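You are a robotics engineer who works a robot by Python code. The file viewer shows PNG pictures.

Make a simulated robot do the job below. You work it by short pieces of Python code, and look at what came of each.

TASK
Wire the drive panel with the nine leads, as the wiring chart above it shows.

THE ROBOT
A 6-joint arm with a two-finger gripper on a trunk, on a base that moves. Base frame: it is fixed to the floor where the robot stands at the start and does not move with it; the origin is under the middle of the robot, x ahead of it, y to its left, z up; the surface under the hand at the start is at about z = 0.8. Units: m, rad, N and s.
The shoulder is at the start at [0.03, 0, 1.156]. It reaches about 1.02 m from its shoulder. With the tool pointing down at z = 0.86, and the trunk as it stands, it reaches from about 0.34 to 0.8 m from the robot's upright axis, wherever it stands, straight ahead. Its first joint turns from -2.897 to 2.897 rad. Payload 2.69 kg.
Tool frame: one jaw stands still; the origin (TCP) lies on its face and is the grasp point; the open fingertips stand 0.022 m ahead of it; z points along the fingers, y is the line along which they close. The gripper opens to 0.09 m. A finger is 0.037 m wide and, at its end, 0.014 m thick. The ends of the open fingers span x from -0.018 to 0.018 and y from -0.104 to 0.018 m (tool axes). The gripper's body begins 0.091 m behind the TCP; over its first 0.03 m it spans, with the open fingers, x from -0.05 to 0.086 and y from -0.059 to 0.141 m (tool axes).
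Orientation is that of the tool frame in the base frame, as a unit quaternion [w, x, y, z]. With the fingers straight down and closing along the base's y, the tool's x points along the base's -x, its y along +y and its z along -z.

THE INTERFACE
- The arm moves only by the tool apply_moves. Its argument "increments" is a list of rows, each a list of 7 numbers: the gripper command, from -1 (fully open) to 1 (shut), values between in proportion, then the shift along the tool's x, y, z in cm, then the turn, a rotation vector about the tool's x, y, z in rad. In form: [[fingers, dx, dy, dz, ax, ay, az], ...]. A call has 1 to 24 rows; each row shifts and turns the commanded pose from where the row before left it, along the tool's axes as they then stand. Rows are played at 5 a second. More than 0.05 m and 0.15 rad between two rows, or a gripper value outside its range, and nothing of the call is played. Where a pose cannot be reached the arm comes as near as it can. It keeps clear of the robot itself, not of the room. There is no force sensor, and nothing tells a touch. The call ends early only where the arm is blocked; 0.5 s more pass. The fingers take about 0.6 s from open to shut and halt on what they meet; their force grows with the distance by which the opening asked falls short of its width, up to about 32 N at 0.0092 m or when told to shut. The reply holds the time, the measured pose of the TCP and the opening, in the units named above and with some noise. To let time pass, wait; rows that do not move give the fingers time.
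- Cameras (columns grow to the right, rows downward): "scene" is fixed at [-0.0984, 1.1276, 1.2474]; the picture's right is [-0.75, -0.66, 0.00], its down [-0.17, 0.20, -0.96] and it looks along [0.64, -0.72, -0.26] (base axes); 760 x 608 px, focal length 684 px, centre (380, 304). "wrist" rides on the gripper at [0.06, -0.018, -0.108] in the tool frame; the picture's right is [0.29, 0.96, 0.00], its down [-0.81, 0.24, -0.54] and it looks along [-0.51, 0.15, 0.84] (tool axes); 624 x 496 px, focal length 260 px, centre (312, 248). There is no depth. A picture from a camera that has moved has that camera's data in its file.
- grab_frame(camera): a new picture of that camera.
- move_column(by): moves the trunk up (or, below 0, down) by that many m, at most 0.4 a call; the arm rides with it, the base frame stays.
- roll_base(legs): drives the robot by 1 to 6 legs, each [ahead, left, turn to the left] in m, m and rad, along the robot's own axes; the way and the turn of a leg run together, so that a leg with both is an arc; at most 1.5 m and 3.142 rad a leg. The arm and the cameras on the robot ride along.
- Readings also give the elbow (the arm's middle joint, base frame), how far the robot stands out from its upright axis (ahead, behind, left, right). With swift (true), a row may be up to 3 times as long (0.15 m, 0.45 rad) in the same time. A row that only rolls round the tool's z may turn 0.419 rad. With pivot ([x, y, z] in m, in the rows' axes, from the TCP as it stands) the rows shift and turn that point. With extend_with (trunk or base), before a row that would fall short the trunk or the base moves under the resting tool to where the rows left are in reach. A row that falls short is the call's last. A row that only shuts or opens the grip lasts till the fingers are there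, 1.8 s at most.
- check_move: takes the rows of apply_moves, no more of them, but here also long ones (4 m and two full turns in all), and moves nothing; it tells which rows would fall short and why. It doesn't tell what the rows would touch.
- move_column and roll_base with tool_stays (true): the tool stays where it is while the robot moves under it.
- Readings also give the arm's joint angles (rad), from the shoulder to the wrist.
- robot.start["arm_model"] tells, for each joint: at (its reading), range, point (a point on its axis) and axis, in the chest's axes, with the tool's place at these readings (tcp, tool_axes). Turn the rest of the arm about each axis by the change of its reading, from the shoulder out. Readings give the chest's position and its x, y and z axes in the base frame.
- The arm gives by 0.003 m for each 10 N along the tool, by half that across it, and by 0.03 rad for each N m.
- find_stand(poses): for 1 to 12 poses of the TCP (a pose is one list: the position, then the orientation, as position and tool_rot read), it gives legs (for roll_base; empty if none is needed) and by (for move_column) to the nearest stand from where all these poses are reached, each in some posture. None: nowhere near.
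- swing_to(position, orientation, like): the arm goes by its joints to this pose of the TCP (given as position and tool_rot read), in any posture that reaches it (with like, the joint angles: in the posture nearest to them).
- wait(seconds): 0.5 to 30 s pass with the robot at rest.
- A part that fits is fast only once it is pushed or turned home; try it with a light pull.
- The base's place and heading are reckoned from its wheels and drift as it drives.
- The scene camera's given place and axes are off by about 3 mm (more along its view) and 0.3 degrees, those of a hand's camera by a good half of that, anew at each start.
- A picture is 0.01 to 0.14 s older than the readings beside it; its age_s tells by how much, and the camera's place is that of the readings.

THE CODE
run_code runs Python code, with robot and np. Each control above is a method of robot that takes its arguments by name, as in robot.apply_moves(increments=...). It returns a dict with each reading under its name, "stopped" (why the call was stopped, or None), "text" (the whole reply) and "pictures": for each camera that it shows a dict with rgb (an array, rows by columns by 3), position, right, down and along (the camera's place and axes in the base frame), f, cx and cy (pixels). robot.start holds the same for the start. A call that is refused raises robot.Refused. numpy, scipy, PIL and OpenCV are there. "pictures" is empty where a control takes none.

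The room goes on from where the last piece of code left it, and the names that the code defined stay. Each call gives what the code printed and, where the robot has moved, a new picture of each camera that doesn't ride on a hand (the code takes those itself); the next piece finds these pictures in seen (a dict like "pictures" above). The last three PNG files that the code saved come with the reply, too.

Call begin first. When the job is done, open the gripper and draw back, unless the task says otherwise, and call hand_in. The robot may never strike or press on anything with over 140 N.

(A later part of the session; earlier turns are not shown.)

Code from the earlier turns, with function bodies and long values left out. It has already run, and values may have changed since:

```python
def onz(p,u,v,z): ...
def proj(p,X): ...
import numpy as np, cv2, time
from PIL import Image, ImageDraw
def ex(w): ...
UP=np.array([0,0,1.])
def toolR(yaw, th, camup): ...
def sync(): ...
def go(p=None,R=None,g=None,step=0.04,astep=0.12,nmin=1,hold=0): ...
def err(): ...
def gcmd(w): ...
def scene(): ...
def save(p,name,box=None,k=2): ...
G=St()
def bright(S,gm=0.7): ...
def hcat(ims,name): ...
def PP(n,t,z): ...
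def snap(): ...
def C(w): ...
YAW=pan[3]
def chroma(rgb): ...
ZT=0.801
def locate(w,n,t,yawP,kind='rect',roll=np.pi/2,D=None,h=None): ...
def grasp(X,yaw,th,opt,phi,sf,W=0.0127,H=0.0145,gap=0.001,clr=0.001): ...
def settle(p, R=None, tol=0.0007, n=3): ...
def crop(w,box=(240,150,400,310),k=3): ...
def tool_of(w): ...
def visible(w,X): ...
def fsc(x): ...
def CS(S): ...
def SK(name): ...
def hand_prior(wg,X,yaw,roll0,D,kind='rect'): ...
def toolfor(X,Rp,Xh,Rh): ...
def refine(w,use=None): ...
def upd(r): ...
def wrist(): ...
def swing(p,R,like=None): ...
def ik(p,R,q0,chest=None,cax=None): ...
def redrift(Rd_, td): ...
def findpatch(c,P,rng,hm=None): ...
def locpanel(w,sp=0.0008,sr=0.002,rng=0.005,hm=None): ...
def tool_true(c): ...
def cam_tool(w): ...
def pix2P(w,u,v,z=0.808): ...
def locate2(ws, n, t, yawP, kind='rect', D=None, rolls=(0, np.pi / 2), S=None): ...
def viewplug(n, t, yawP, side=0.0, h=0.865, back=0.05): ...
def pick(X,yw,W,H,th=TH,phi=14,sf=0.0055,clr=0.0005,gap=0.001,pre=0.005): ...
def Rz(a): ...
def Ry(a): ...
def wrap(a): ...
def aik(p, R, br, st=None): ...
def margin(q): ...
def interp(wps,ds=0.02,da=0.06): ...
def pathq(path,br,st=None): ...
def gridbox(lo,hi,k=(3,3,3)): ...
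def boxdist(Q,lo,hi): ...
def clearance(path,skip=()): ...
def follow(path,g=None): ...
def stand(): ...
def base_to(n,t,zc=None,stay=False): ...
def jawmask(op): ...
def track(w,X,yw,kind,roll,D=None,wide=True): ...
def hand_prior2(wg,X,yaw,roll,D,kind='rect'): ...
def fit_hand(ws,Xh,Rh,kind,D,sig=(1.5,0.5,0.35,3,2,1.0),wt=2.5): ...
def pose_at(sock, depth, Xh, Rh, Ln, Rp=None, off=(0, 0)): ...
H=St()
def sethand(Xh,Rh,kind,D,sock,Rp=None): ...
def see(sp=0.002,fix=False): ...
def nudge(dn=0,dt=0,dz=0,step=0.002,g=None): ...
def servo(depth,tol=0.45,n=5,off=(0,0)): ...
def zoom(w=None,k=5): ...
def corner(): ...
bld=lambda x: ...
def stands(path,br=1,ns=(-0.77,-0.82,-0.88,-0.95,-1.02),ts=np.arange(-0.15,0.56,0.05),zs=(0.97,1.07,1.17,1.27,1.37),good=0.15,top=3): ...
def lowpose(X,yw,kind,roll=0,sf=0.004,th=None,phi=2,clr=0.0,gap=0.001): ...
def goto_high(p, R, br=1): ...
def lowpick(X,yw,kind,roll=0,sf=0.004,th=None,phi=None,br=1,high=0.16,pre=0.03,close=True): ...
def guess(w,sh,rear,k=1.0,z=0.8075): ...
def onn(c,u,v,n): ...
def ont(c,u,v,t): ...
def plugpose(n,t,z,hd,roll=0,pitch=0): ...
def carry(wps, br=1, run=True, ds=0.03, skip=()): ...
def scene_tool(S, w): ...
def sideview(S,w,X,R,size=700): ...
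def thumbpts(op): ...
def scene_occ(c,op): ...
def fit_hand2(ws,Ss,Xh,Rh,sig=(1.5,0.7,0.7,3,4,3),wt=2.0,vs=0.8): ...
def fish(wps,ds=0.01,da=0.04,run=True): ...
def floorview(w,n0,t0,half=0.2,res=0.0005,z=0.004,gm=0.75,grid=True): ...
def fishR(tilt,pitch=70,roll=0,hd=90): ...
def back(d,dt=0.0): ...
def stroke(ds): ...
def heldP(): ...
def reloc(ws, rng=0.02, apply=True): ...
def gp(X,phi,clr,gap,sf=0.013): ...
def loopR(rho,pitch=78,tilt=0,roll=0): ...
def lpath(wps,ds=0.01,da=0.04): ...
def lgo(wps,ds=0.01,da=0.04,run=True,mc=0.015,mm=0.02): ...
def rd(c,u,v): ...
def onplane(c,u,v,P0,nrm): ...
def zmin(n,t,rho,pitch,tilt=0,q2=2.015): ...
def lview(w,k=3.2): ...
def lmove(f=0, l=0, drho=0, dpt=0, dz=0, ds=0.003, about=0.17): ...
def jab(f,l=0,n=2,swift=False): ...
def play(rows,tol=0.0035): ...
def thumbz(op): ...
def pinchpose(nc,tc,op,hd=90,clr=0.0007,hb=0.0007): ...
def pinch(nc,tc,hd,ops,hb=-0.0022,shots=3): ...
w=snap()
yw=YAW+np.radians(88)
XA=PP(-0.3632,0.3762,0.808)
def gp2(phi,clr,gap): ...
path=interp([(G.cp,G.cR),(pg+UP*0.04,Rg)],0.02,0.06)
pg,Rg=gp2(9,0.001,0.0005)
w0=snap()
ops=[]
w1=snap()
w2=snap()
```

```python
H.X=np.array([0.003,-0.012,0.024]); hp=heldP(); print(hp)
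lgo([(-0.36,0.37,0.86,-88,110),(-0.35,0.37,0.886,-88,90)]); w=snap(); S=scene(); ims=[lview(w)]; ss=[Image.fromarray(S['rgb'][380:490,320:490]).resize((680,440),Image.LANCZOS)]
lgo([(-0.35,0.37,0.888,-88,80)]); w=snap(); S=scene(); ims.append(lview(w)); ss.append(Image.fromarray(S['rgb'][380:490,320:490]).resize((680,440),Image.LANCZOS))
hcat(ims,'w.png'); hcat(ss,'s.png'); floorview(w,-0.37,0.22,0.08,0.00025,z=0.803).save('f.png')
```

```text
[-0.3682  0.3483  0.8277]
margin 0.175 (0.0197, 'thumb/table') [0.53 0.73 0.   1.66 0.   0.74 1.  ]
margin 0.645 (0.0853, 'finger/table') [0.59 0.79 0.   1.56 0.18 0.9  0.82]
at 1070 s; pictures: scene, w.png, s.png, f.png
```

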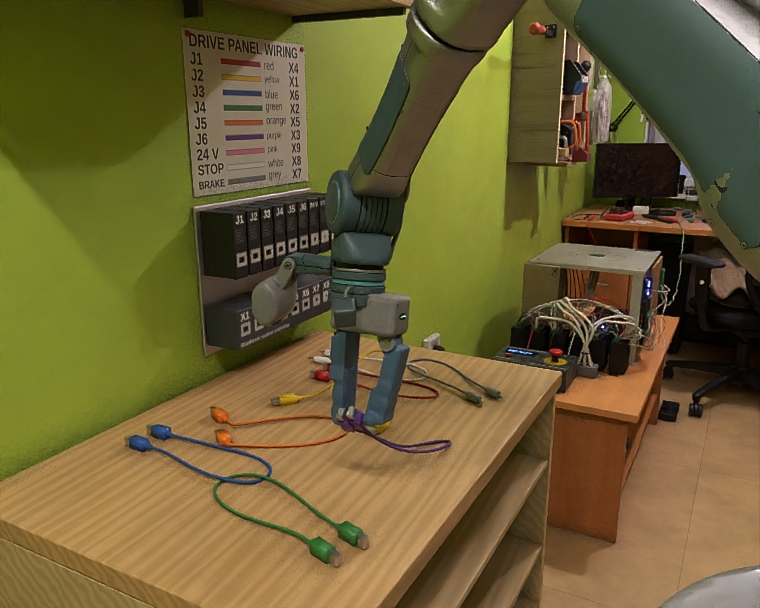

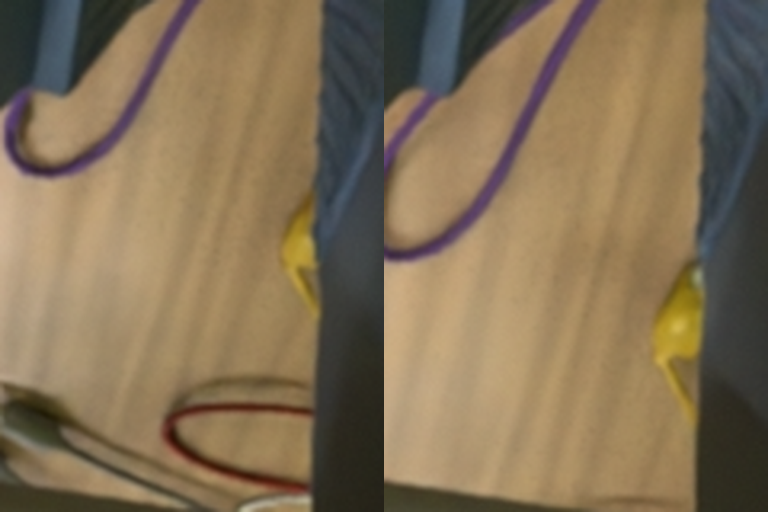

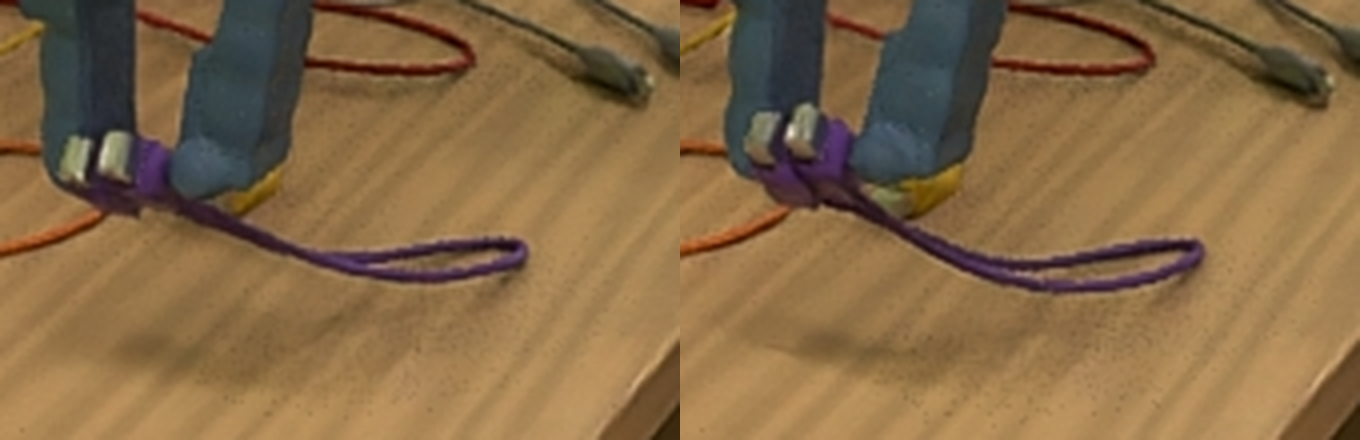

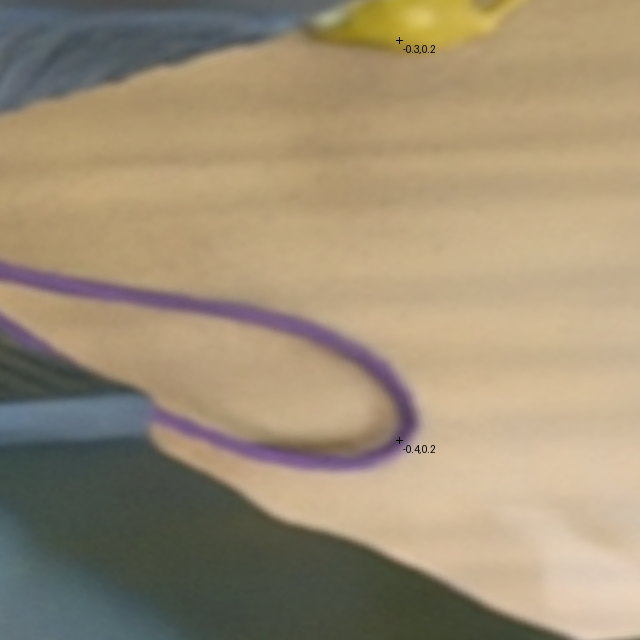

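```python
cw=C(w); cs=CS(S); k=10; box=(385,420,465,470)
I=Image.fromarray(bright(S)['rgb'][box[1]:box[3],box[0]:box[2]]).resize(((box[2]-box[0])*k,(box[3]-box[1])*k),Image.LANCZOS); d=ImageDraw.Draw(I)
fp=[(100,290),(200,305),(290,325),(360,355),(400,395),(412,425),(385,455),(330,463),(260,450),(190,425)]
for h,col in ((0.002,'red'),(0.008,'yellow'),(0.016,'cyan')):
    pts=[]
    for u,v in fp:
        X=PP(-0.37+0.08-v*0.00025,0.22+0.08-u*0.00025,0.803); uv=proj(cw,X); X=onz(cw,uv[0],uv[1],ZT+h); s=(proj(cs,X)-box[:2])*k; pts.append(tuple(s)); d.ellipse([s[0]-3,s[1]-3,s[0]+3,s[1]+3],fill=col)
    d.line(pts,fill=col)
I.save('s.png')
```

```text
at 1070 s; pictures: s.png
```

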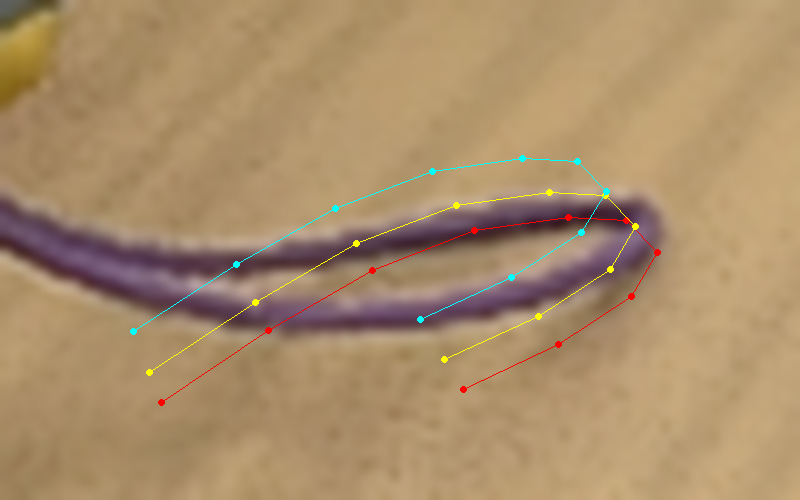

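```python
def loopR(rho,pitch=85,phi=0):
    y=YAW+np.radians(rho); return ex(np.array([np.cos(y),np.sin(y),0])*np.radians(phi))@toolR(y+np.pi,np.radians(pitch),True)
from skimage.morphology import skeletonize
```

```text
Traceback (most recent call last):
  File "code135", line 3, in <module>
    from skimage.morphology import skeletonize
ModuleNotFoundError: No module named 'skimage'
at 1070 s; pictures: none, as the robot has not moved
```

```python
def purple(rgb):
    x=rgb.astype(float); return (x[...,2]-x[...,1])/(x.sum(-1)+30)
def heights(w,S,k=9,box=(385,415,475,470),n0=-0.37,t0=0.22):
    cw=C(w); cs=CS(S); m=purple(w['rgb'])>0.0; m&=~jawmask(w['open']); m[:262]=False; m[390:]=False; m[:,:150]=False; m[:,305:]=False
    dt=cv2.distanceTransform(m.astype(np.uint8),cv2.DIST_L2,3); ys,xs=np.nonzero((dt>=cv2.dilate(dt,np.ones((3,3)))-0.05)&m)
    I=Image.fromarray(bright(S)['rgb'][box[1]:box[3],box[0]:box[2]]).resize(((box[2]-box[0])*k,(box[3]-box[1])*k),Image.LANCZOS); d=ImageDraw.Draw(I)
    for h,col in ((0.002,'red'),(0.008,'yellow')):
        for u,v in zip(xs,ys):
            s=(proj(cs,onz(cw,u+.5,v+.5,ZT+h))-box[:2])*k; d.ellipse([s[0]-1,s[1]-1,s[0]+1,s[1]+1],fill=col)
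    return I
out=[];ims=[]
for ph in (12,24):
    lgo([(-0.345,0.37,0.888+0.26*(1-np.cos(np.radians(ph))),-88,82,ph)]); w=snap(); S=scene(); out.append(heights(w,S)); ims.append(crop(w,(170,230,330,390),3))
hcat(out,'s.png'); hcat(ims,'w.png')
```

```text
margin 0.571 (0.0853, 'finger/table') [0.63 0.7  0.   1.73 0.39 0.67 0.58]
margin 0.459 (0.0933, 'thumb/table') [0.69 0.62 0.   1.87 0.78 0.56 0.16]
at 1078 s; pictures: scene, s.png, w.png
```

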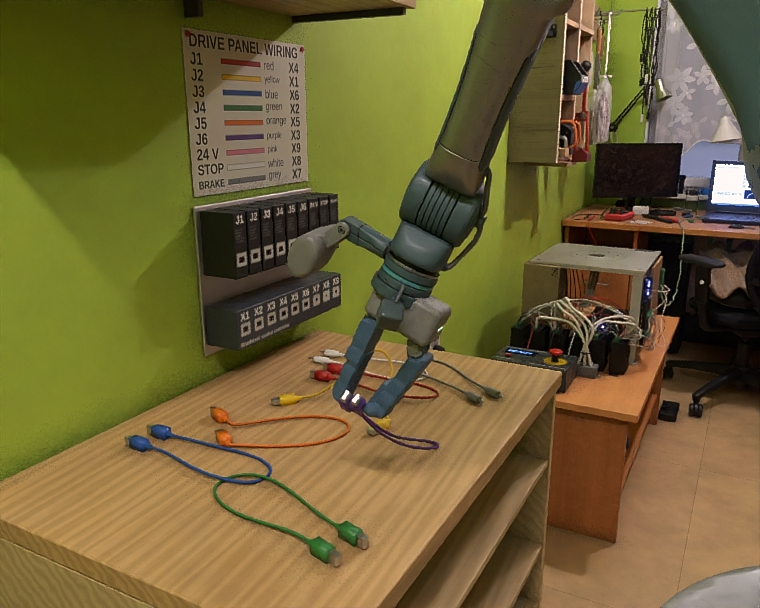

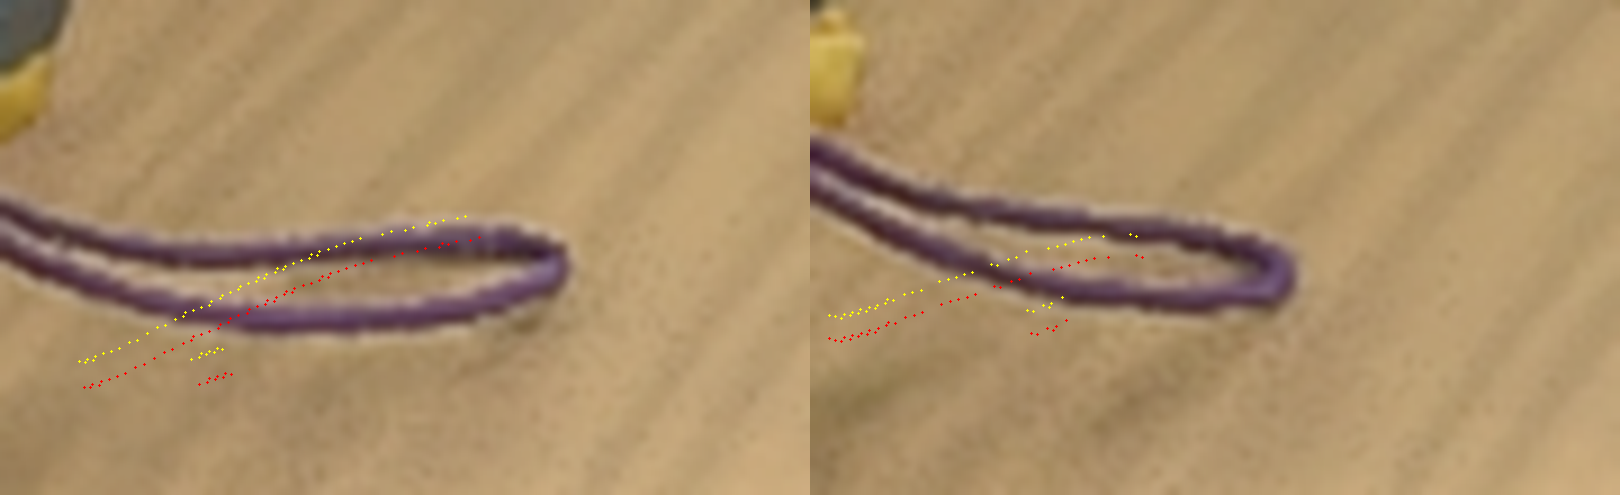

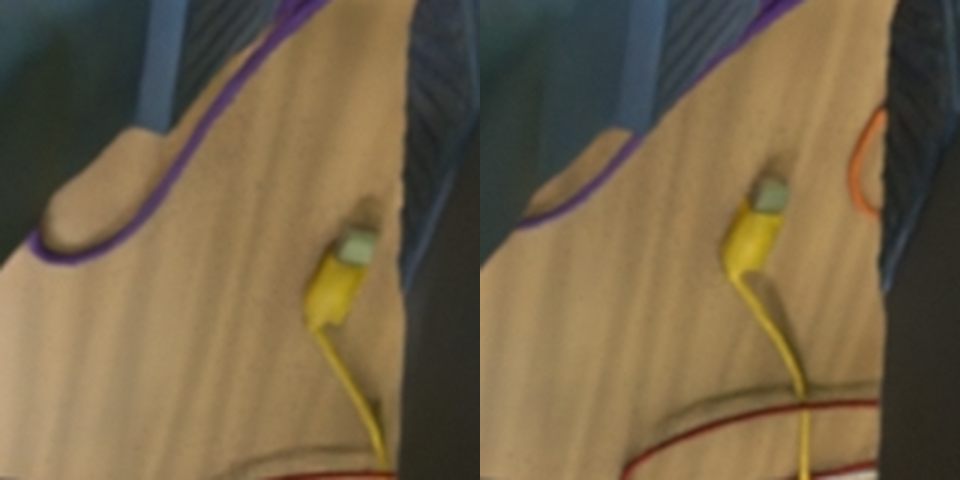

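```python
out=[];ims=[]
for wp in ((-0.385,0.38,0.89,-88,82,8),(-0.395,0.365,0.89,-84,82,8)):
    lgo([wp],ds=0.006); w=snap(); S=scene(); out.append(heights(w,S,box=(390,420,480,475))); ims.append(crop(w,(170,230,330,390),3))
hcat(out,'s.png'); hcat(ims,'w.png')
```

```text
margin 0.459 (0.0897, 'finger/table') [0.64 0.66 0.   1.82 0.32 0.67 0.63]
margin 0.569 (0.0897, 'finger/table') [0.67 0.67 0.   1.8  0.31 0.7  0.54]
at 1085 s; pictures: scene, s.png, w.png
```

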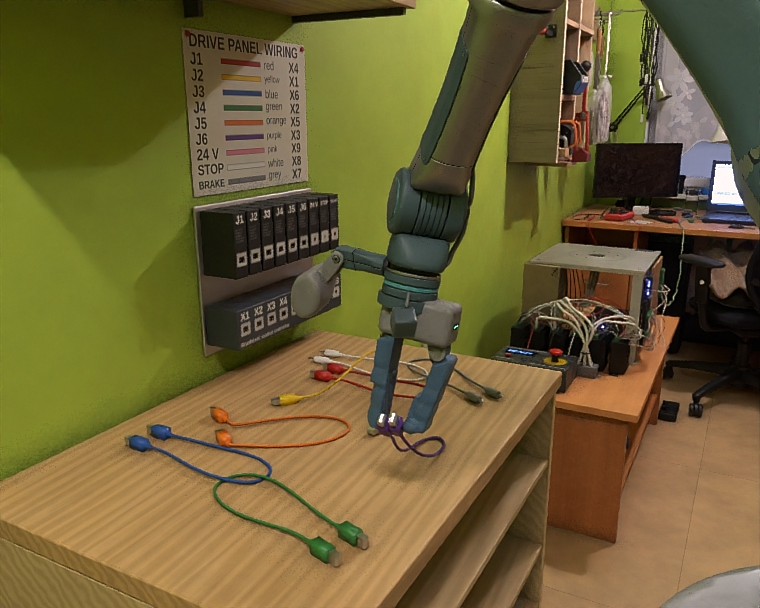

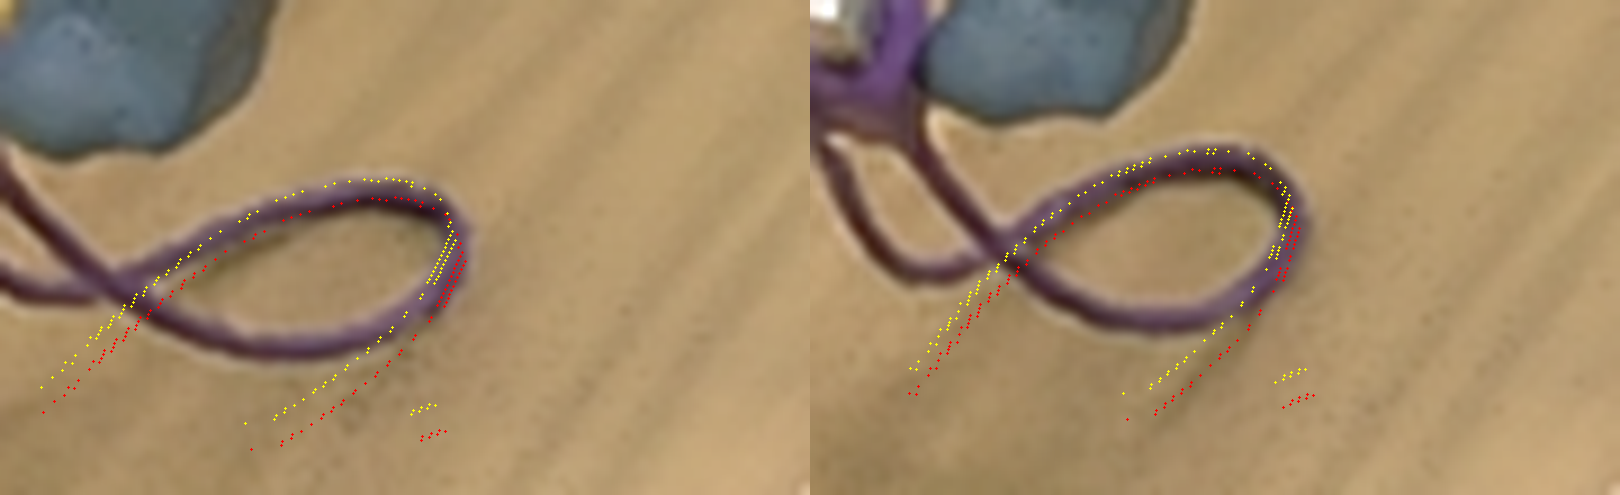

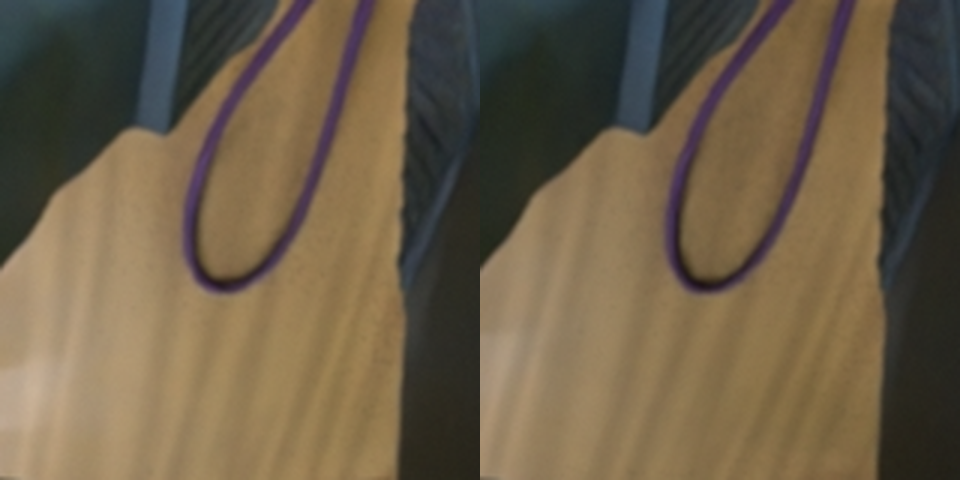

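```python
lgo([(-0.385,0.35,0.95,-84,80,4),(-0.38,0.34,1.08,-70,65,0)],ds=0.02,da=0.06)
back(0.48,0.0); back(0.0,-0.53); print(stand(),heldP(),G.open)
lgo([(-0.88,-0.08,0.9,-20,65),(-0.90,-0.03,0.7,20,65)],ds=0.03,da=0.07)
upd(robot.move_column(by=-0.19)); sync(); print(stand(),heldP())
lgo([(-0.93,0.04,0.27,25,72,5)],ds=0.02,da=0.06)
w=snap(); save(w,'w.png',k=1.2); floorview(w,-0.83,0.15,0.15,0.0004).save('f.png')
```

```text
margin 0.381 (0.0891, 'wrist/shelf') [0.69 0.73 0.   1.17 0.21 1.63 0.5 ]
[-1.35    0.1395  1.1208] [-0.8625 -0.1884  1.0792] 0.0239
margin 0.380 (0.2907, 'wrist/table') [ 0.21  1.08  0.    1.72 -0.35  0.74 -0.27]
[-1.3503  0.141   0.9334] [-0.9029 -0.0289  0.51  ]
margin 0.312 (0.2665, 'finger/floor') [ 0.15  1.59  0.    1.46 -0.26  0.41 -0.35]
at 1124 s; pictures: scene, w.png, f.png
```

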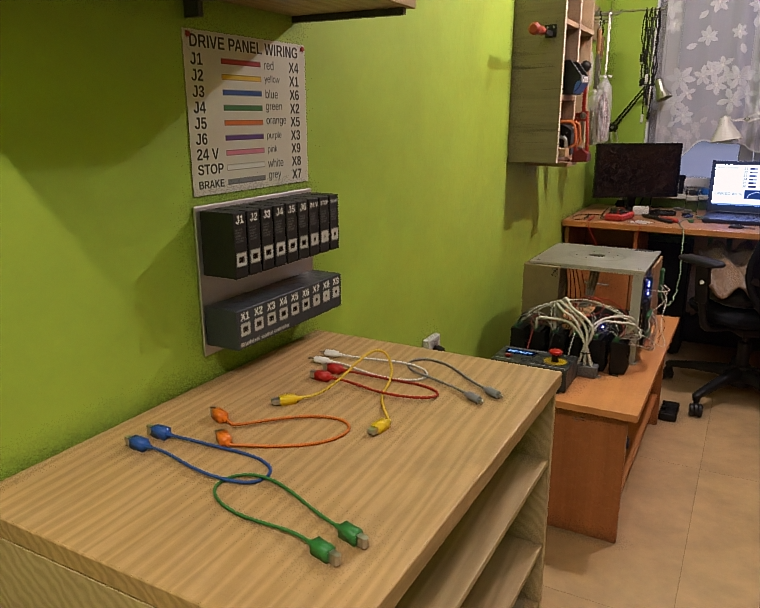

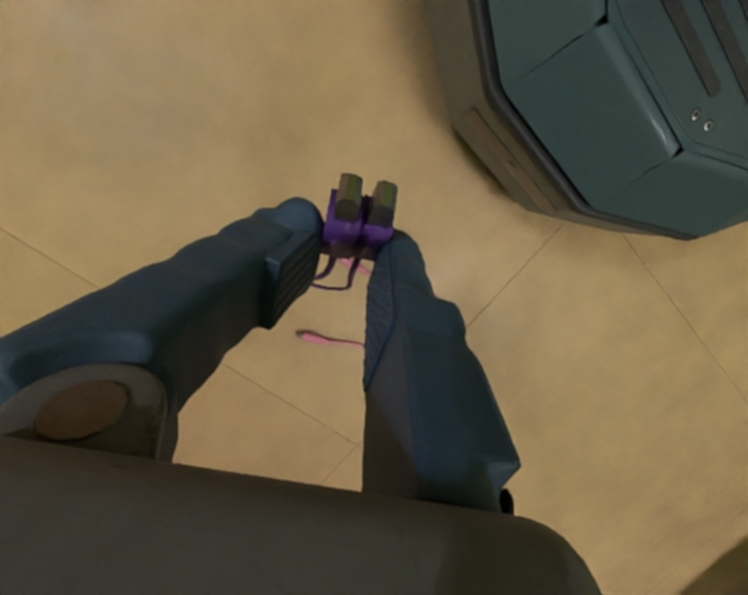

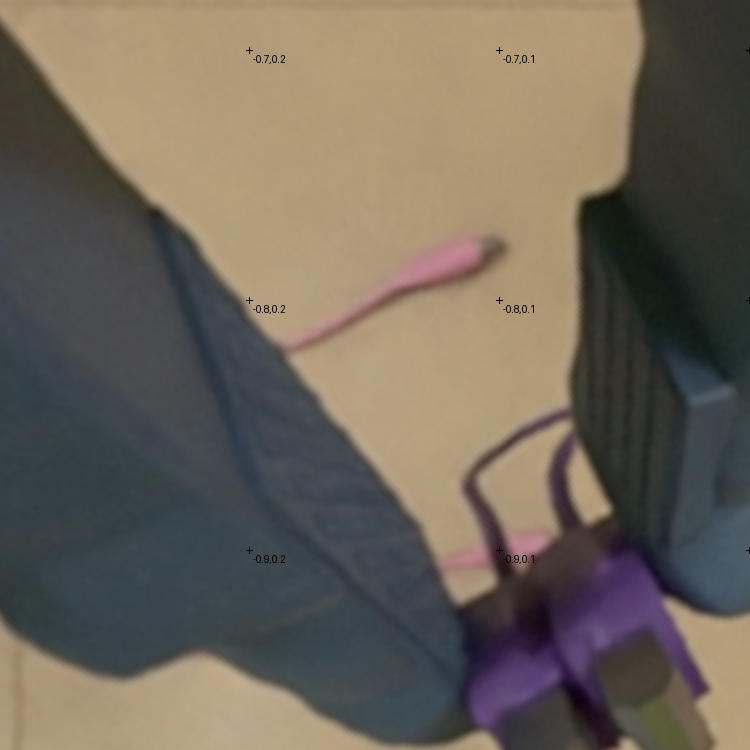

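```python
def zmin(n,t,rho,pitch,phi=0,q2=2.012):
    R=loopR(rho,pitch,phi)
    for z in np.arange(0.06,0.4,0.001):
        q=aik(PP(n,t,z)-R@H.X,R,1)
        if q is not None and q[1]<=q2: return round(float(z),3),q.round(2)
def lview(w,k=3): return crop(w,(170,230,330,390),k)
print(zmin(-0.968,0.058,28,82,8),zmin(-0.90,0.1,28,82,8),zmin(-0.968,0.058,28,78,8))
ims=[]
for wp in ((-0.895,0.108,0.20,28,76,6),(-0.925,0.088,0.15,28,78,8),(-0.962,0.062,0.10,28,80,8)):
    lgo([wp]); w=snap(); ims.append(lview(w))
hcat(ims,'w.png'); floorview(w,-0.83,0.13,0.08,0.00025).save('f.png')
```

```text
(0.095, array([ 0.2 ,  2.01,  0.  ,  1.08,  0.07,  0.25, -0.77])) (0.11, array([ 0.08,  2.01,  0.  ,  0.91,  0.1 ,  0.42, -0.68])) (0.101, array([ 0.17,  2.01,  0.  ,  1.04, -0.07,  0.34, -0.62]))
margin 0.293 (0.1981, 'finger/floor') [ 0.02  1.77  0.    1.2  -0.08  0.44 -0.46]
margin 0.176 (0.1493, 'finger/floor') [ 0.09  1.88  0.    1.13 -0.01  0.38 -0.6 ]
margin 0.053 (0.1, 'finger/floor') [ 0.17  2.01  0.    1.05 -0.    0.31 -0.68]
at 1135 s; pictures: scene, w.png, f.png
```

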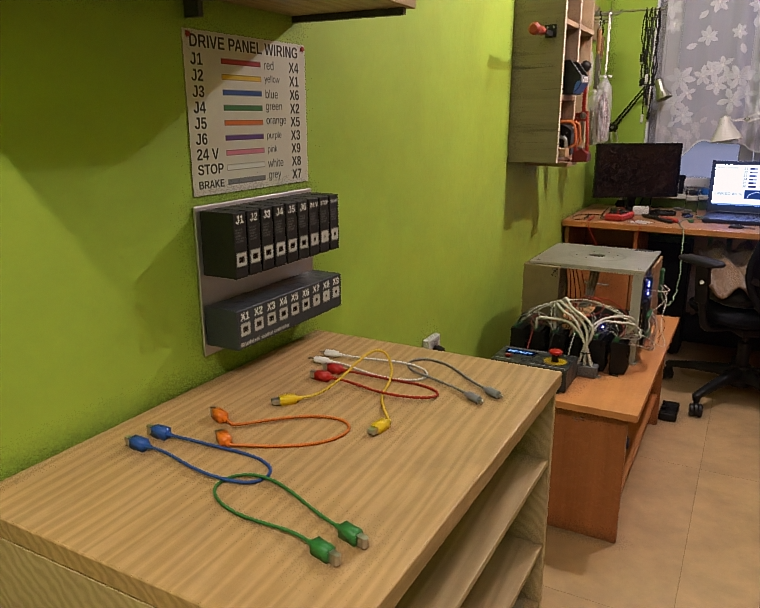

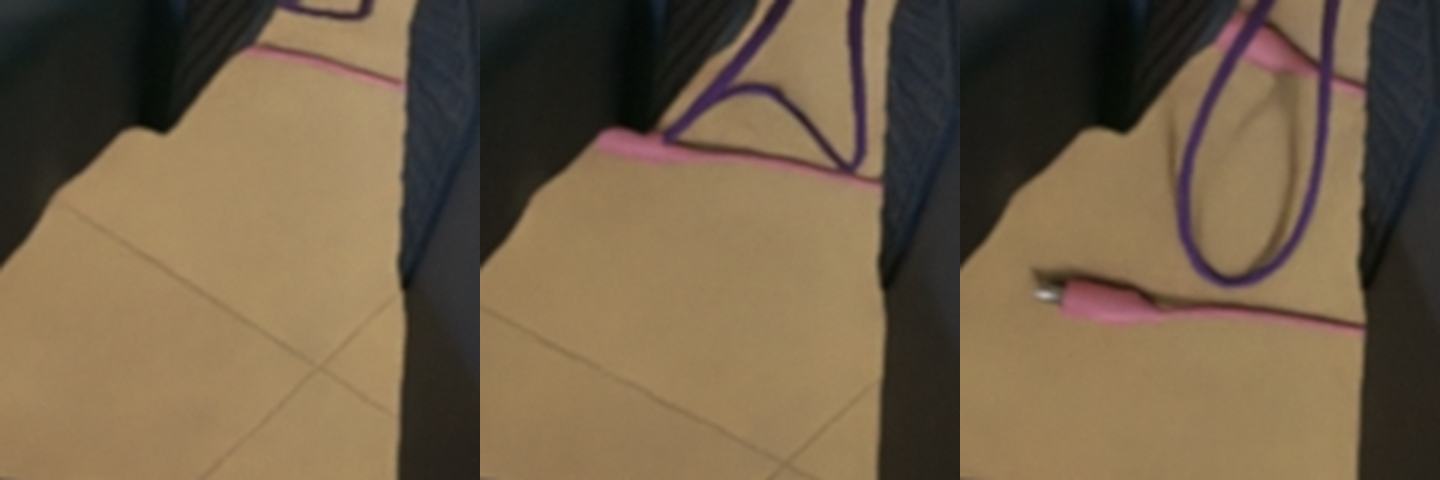

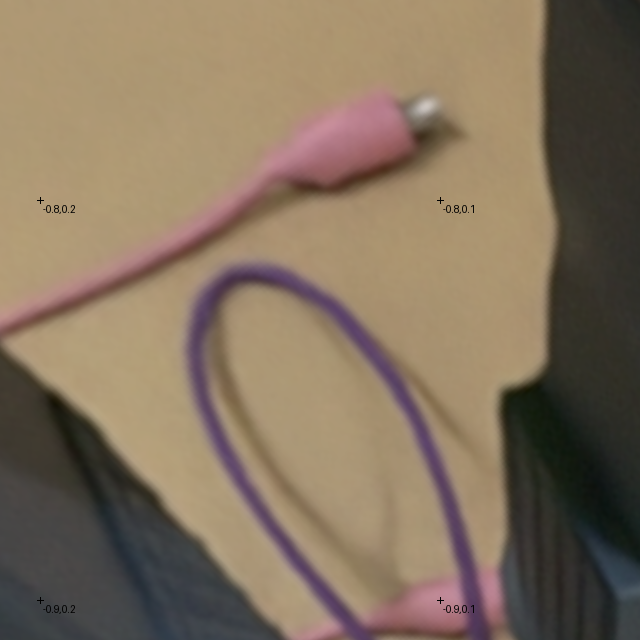

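```python
LS=dict(n=-0.962,t=0.062,z=0.10,rho=28,pt=80,ph=8)
def lmove(f=0,l=0,drho=0,dpt=0,dph=0,dz=0,ds=0.003,about=0.165):
    r=np.radians(LS['rho']); a=np.array([np.cos(r),np.sin(r)]); lf=np.array([-a[1],a[0]])
    tip=np.array([LS['n'],LS['t']])+a*(about+f)+lf*l; rho=LS['rho']+drho; r=np.radians(rho); root=tip-about*np.array([np.cos(r),np.sin(r)])
    pt=LS['pt']+dpt; ph=LS['ph']+dph; z=zmin(root[0],root[1],rho,pt,ph)[0]+dz
    lgo([(root[0],root[1],z,rho,pt,ph)],ds=ds,da=0.02); LS.update(n=root[0],t=root[1],z=z,rho=rho,pt=pt,ph=ph)
    return snap()
def lsteps(steps,c=(-0.805,0.145),half=0.045,res=0.0002):
    fs=[]
    for s_ in steps:
        w=lmove(*s_); fs.append(floorview(w,c[0],c[1],half,res,z=0.003,grid=False))
    hcat(fs,'f.png'); save(w,'w.png',(150,170,350,400),3); return w
w=lsteps([(-0.004,-0.012),(0.002,-0.010),(0.006,-0.003)])
```

```text
margin 0.050 (0.1, 'finger/floor') [ 0.2   2.01  0.    1.03 -0.02  0.32 -0.69]
margin 0.049 (0.1, 'finger/floor') [ 0.22  2.01  0.    1.01 -0.03  0.34 -0.7 ]
margin 0.048 (0.1, 'finger/floor') [ 0.21  2.01  0.    0.99 -0.03  0.36 -0.7 ]
at 1142 s; pictures: scene, f.png, w.png
```

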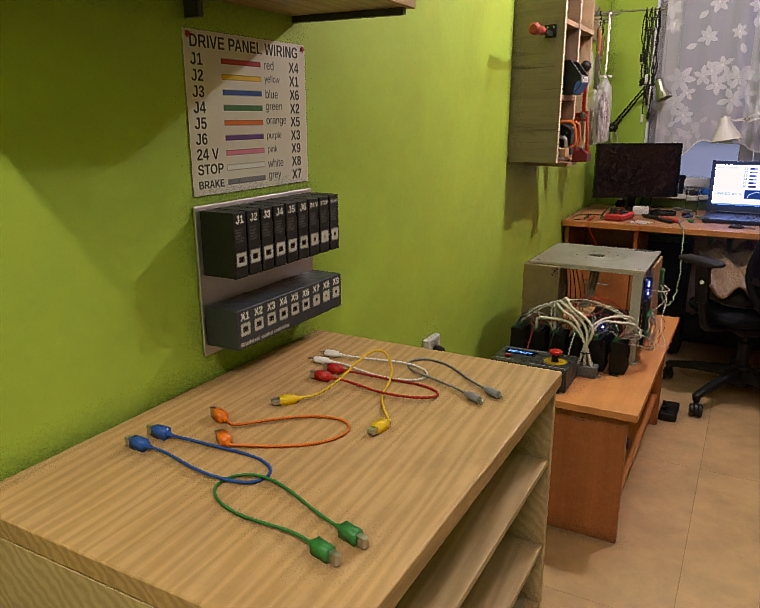

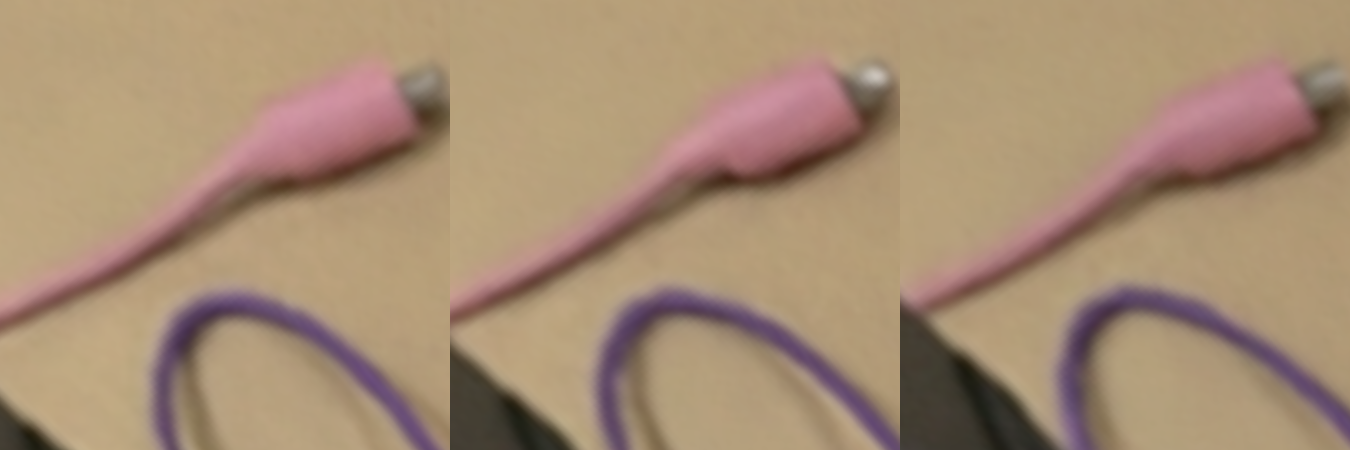

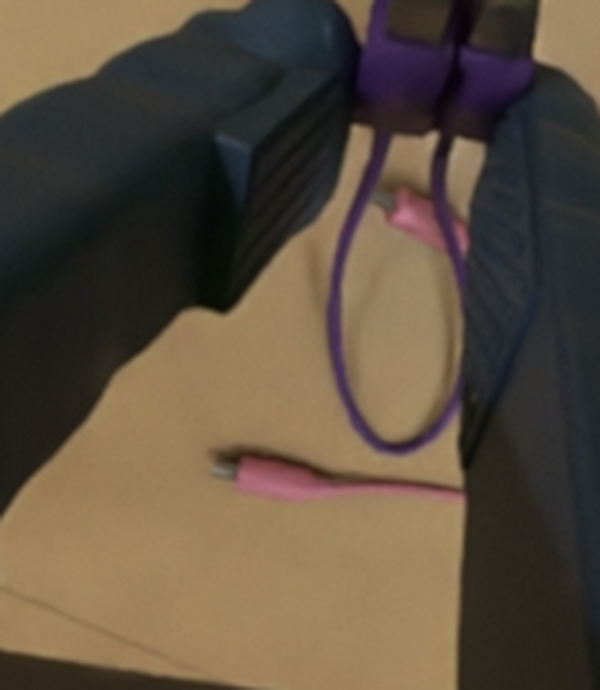

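```python
w=lsteps([(-0.030,0.0),(0.015,0.004),(0.012,0.0)],c=(-0.815,0.135),half=0.055,res=0.00025)
```

```text
margin 0.048 (0.097, 'finger/floor') [ 0.26  2.01  0.    1.05 -0.07  0.3  -0.7 ]
margin 0.048 (0.097, 'finger/floor') [ 0.23  2.01  0.    1.03 -0.04  0.32 -0.7 ]
margin 0.048 (0.098, 'finger/floor') [ 0.21  2.01  0.    1.   -0.03  0.35 -0.7 ]
at 1152 s; pictures: scene, f.png, w.png
```

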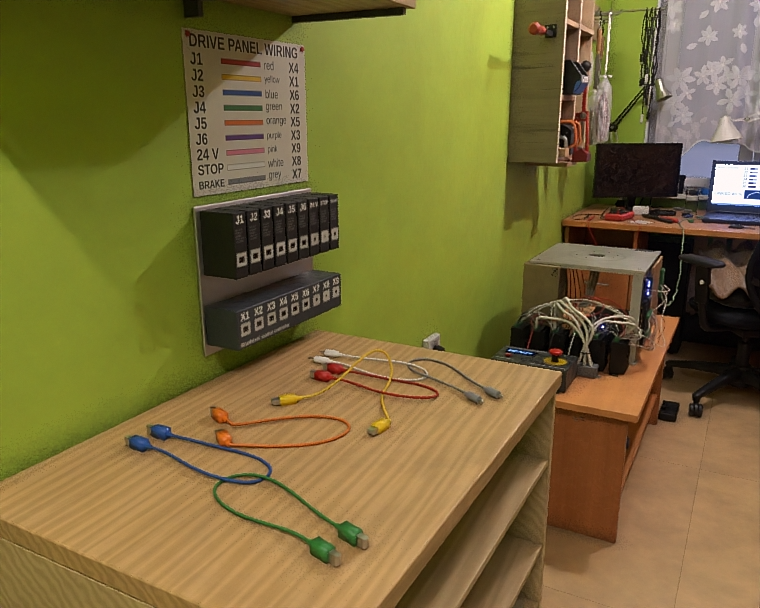

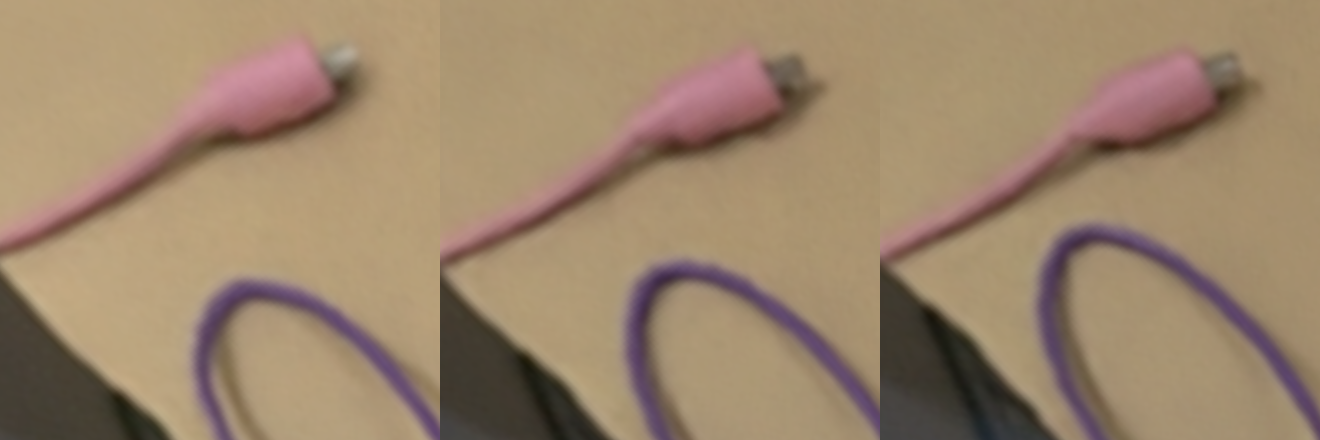

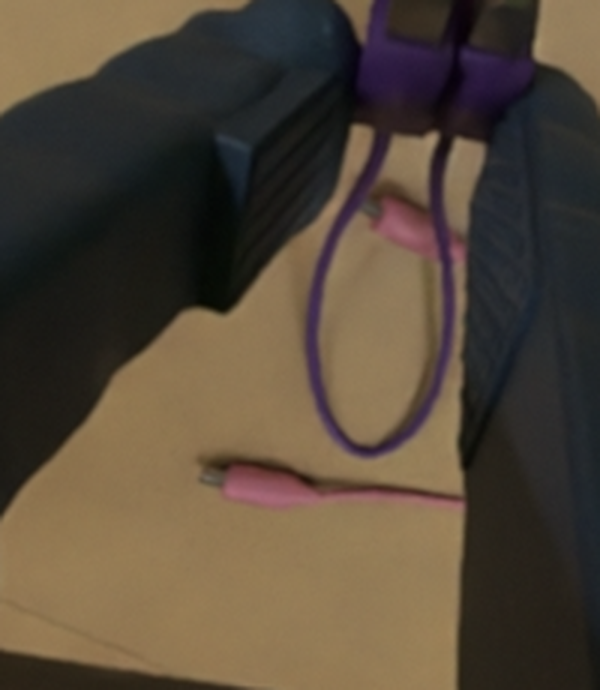

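```python
w=lsteps([(-0.028,-0.006),(0.030,0.0),(0.012,0.0)],c=(-0.805,0.14),half=0.045,res=0.0002)
```

```text
margin 0.048 (0.097, 'finger/floor') [ 0.27  2.01  0.    1.05 -0.07  0.3  -0.71]
margin 0.050 (0.097, 'finger/floor') [ 0.22  2.01  0.    0.99 -0.03  0.36 -0.7 ]
margin 0.049 (0.102, 'finger/floor') [ 0.2   2.01  0.    0.97 -0.02  0.39 -0.69]
at 1163 s; pictures: scene, f.png, w.png
```

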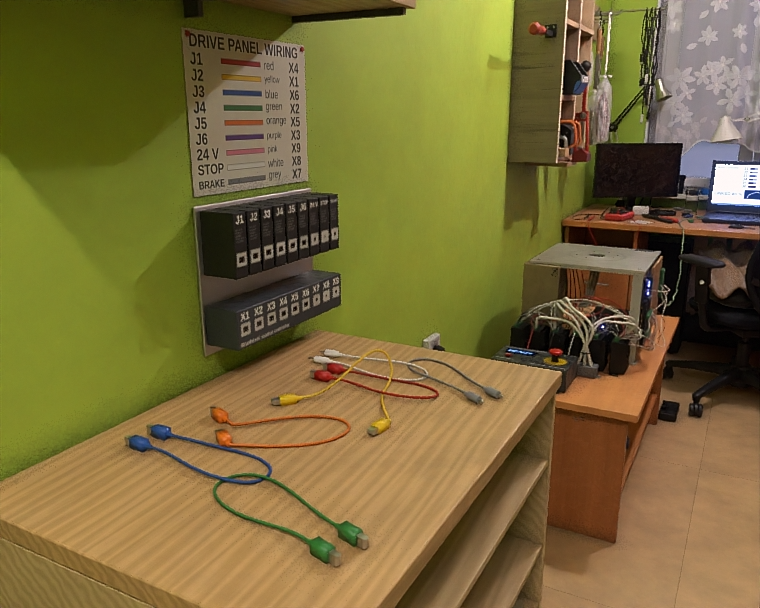

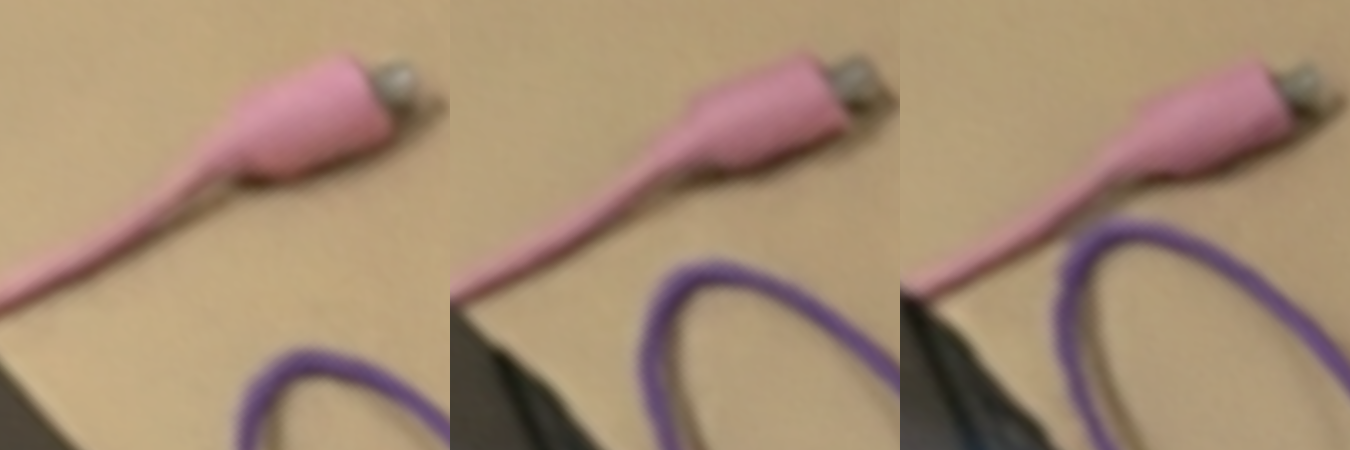

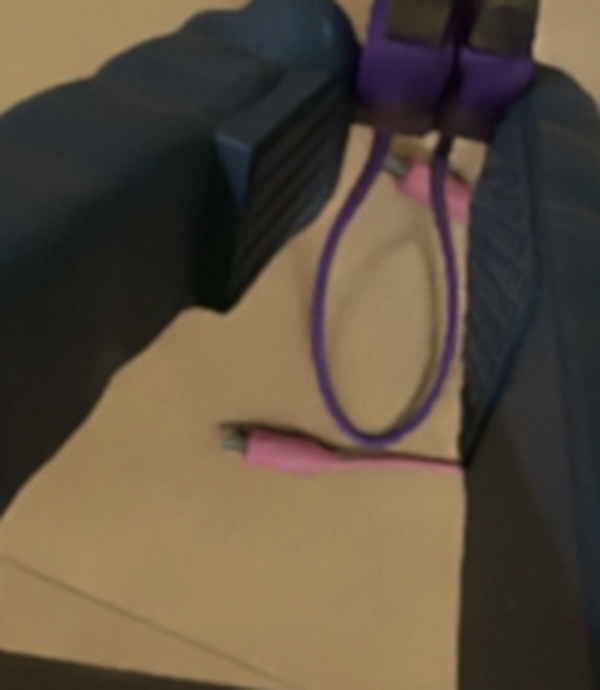

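```python
base_to(-1.29,0.14,stay=True); print(stand(),heldP(),err())
w=lsteps([(0.003,-0.001),(0.007,0.0),(0.008,0.0)],c=(-0.80,0.145),half=0.045,res=0.0002)
```

```text
[-1.2898  0.1393  0.9337] [-0.9361  0.0452  0.104 ] meas-cmd mm [ 2.7  0.1 -0.9] mrad [-6.1 -7.9  2.4]
margin 0.048 (0.094, 'finger/floor') [ 0.22  2.01  0.    1.11 -0.05  0.23 -0.68]
margin 0.047 (0.094, 'finger/floor') [ 0.21  2.01  0.    1.1  -0.04  0.25 -0.69]
margin 0.048 (0.095, 'finger/floor') [ 0.2   2.01  0.    1.09 -0.03  0.27 -0.69]
at 1171 s; pictures: scene, f.png, w.png
```

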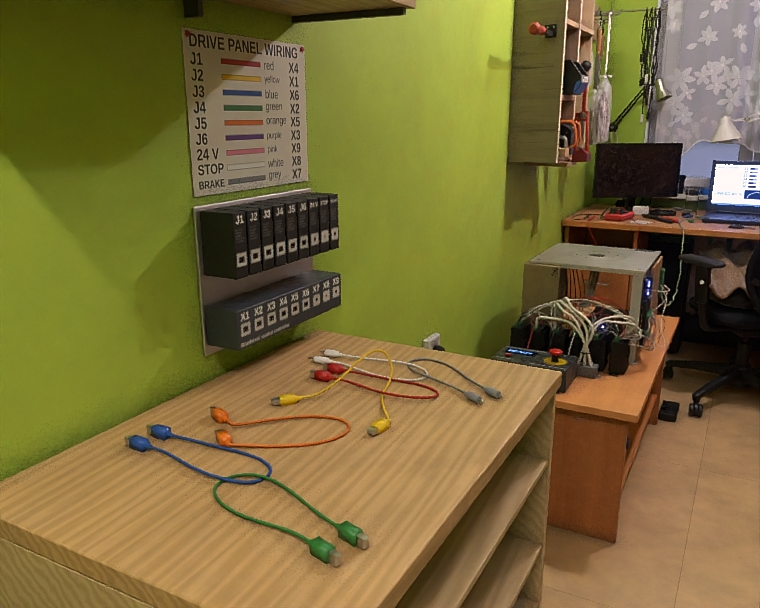

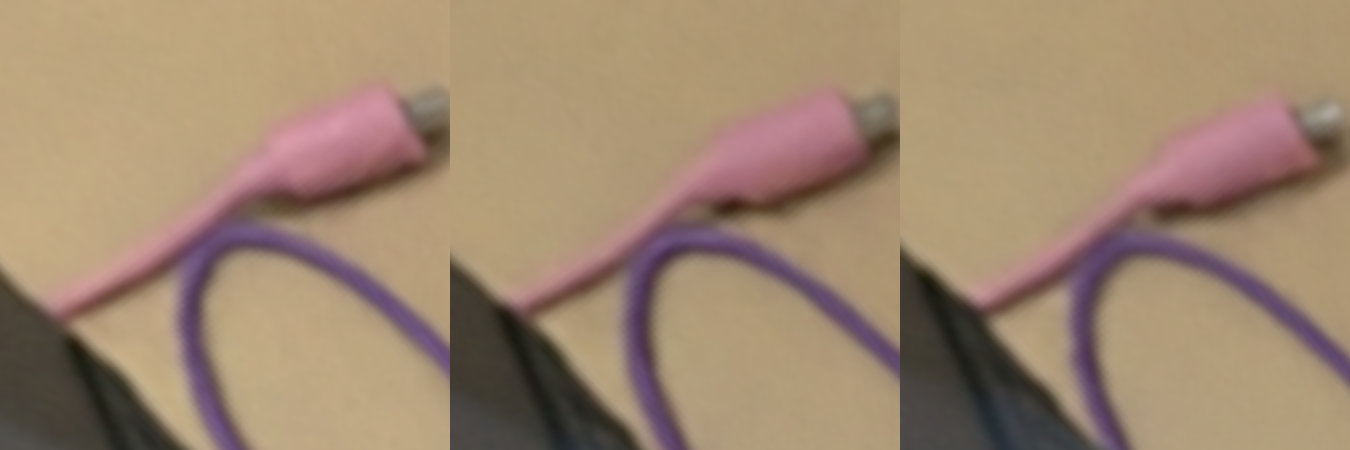

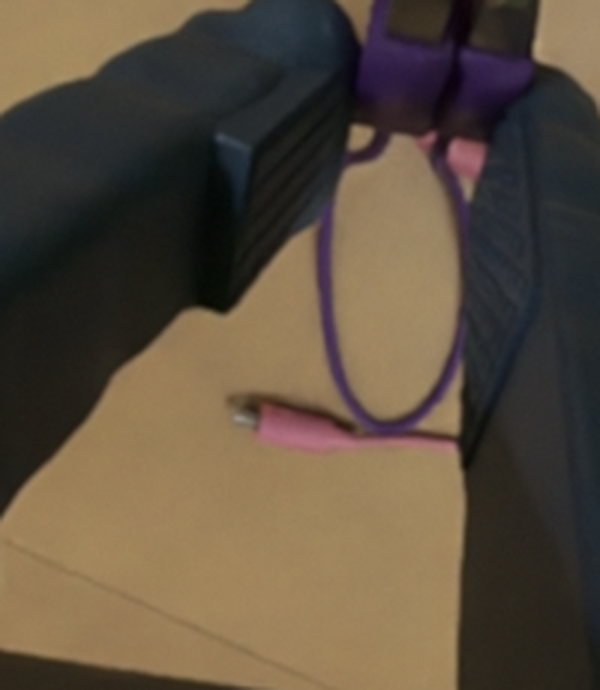

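```python
w=lsteps([(-0.055,-0.002,-8,2,0,0.008),(0.030,0.0,0,0,0,0.008),(0.010,0.0,0,0,0,0.008)],c=(-0.805,0.14),half=0.045,res=0.0002)
```

```text
margin -0.027 (0.096, 'finger/floor') [ 0.29  1.99  0.    1.28  0.37  0.07 -1.03]
Traceback (most recent call last):
  File "code144", line 1, in <module>
    w=lsteps([(-0.055,-0.002,-8,2,0,0.008),(0.030,0.0,0,0,0,0.008),(0.010,0.0,0,0,0,0.008)],c=(-0.805,0.14),half=0.045,res=0.0002)
  File "code140", line 11, in lsteps
    w=lmove(*s_); fs.append(floorview(w,c[0],c[1],half,res,z=0.003,grid=False))
  File "code140", line 6, in lmove
    lgo([(root[0],root[1],z,rho,pt,ph)],ds=ds,da=0.02); LS.update(n=root[0],t=root[1],z=z,rho=rho,pt=pt,ph=ph)
    ~~~^^^^^^^^^^^^^^^^^^^^^^^^^^^^^^^^^^^^^^^^^^^^^^^
  File "code113", line 9, in lgo
    if m<mm or cl[0]<mc: raise RuntimeError('path not safe')
                         ^^^^^^^^^^^^^^^^^^^^^^^^^^^^^^^^^^^
RuntimeError: path not safe
at 1171 s; pictures: none, as the robot has not moved
```

```python
def lsync():
    sync(); hp=heldP(); LS.update(n=hp[0],t=hp[1],z=hp[2])
back(0.045,-0.022); lsync(); print(LS)
w=lsteps([(-0.005,-0.002,-8,0,0,0.008),(0.028,0.0,0,0,0,0.008),(0.010,0.0,0,0,0,0.008)],c=(-0.805,0.14),half=0.045,res=0.0002)
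```

```text
{'n': np.float64(-0.9601231207659289), 't': np.float64(0.028860563039849112), 'z': np.float64(0.09478909762596295), 'rho': 28, 'pt': 80, 'ph': 8}
margin 0.049 (0.0948, 'finger/floor') [ 0.18  1.99  0.    1.14  0.12  0.23 -0.68]
margin 0.072 (0.101, 'finger/floor') [ 0.15  1.99  0.    1.08  0.12  0.29 -0.64]
margin 0.074 (0.105, 'finger/floor') [ 0.14  1.98  0.    1.06  0.12  0.32 -0.63]
at 1182 s; pictures: scene, f.png, w.png
```

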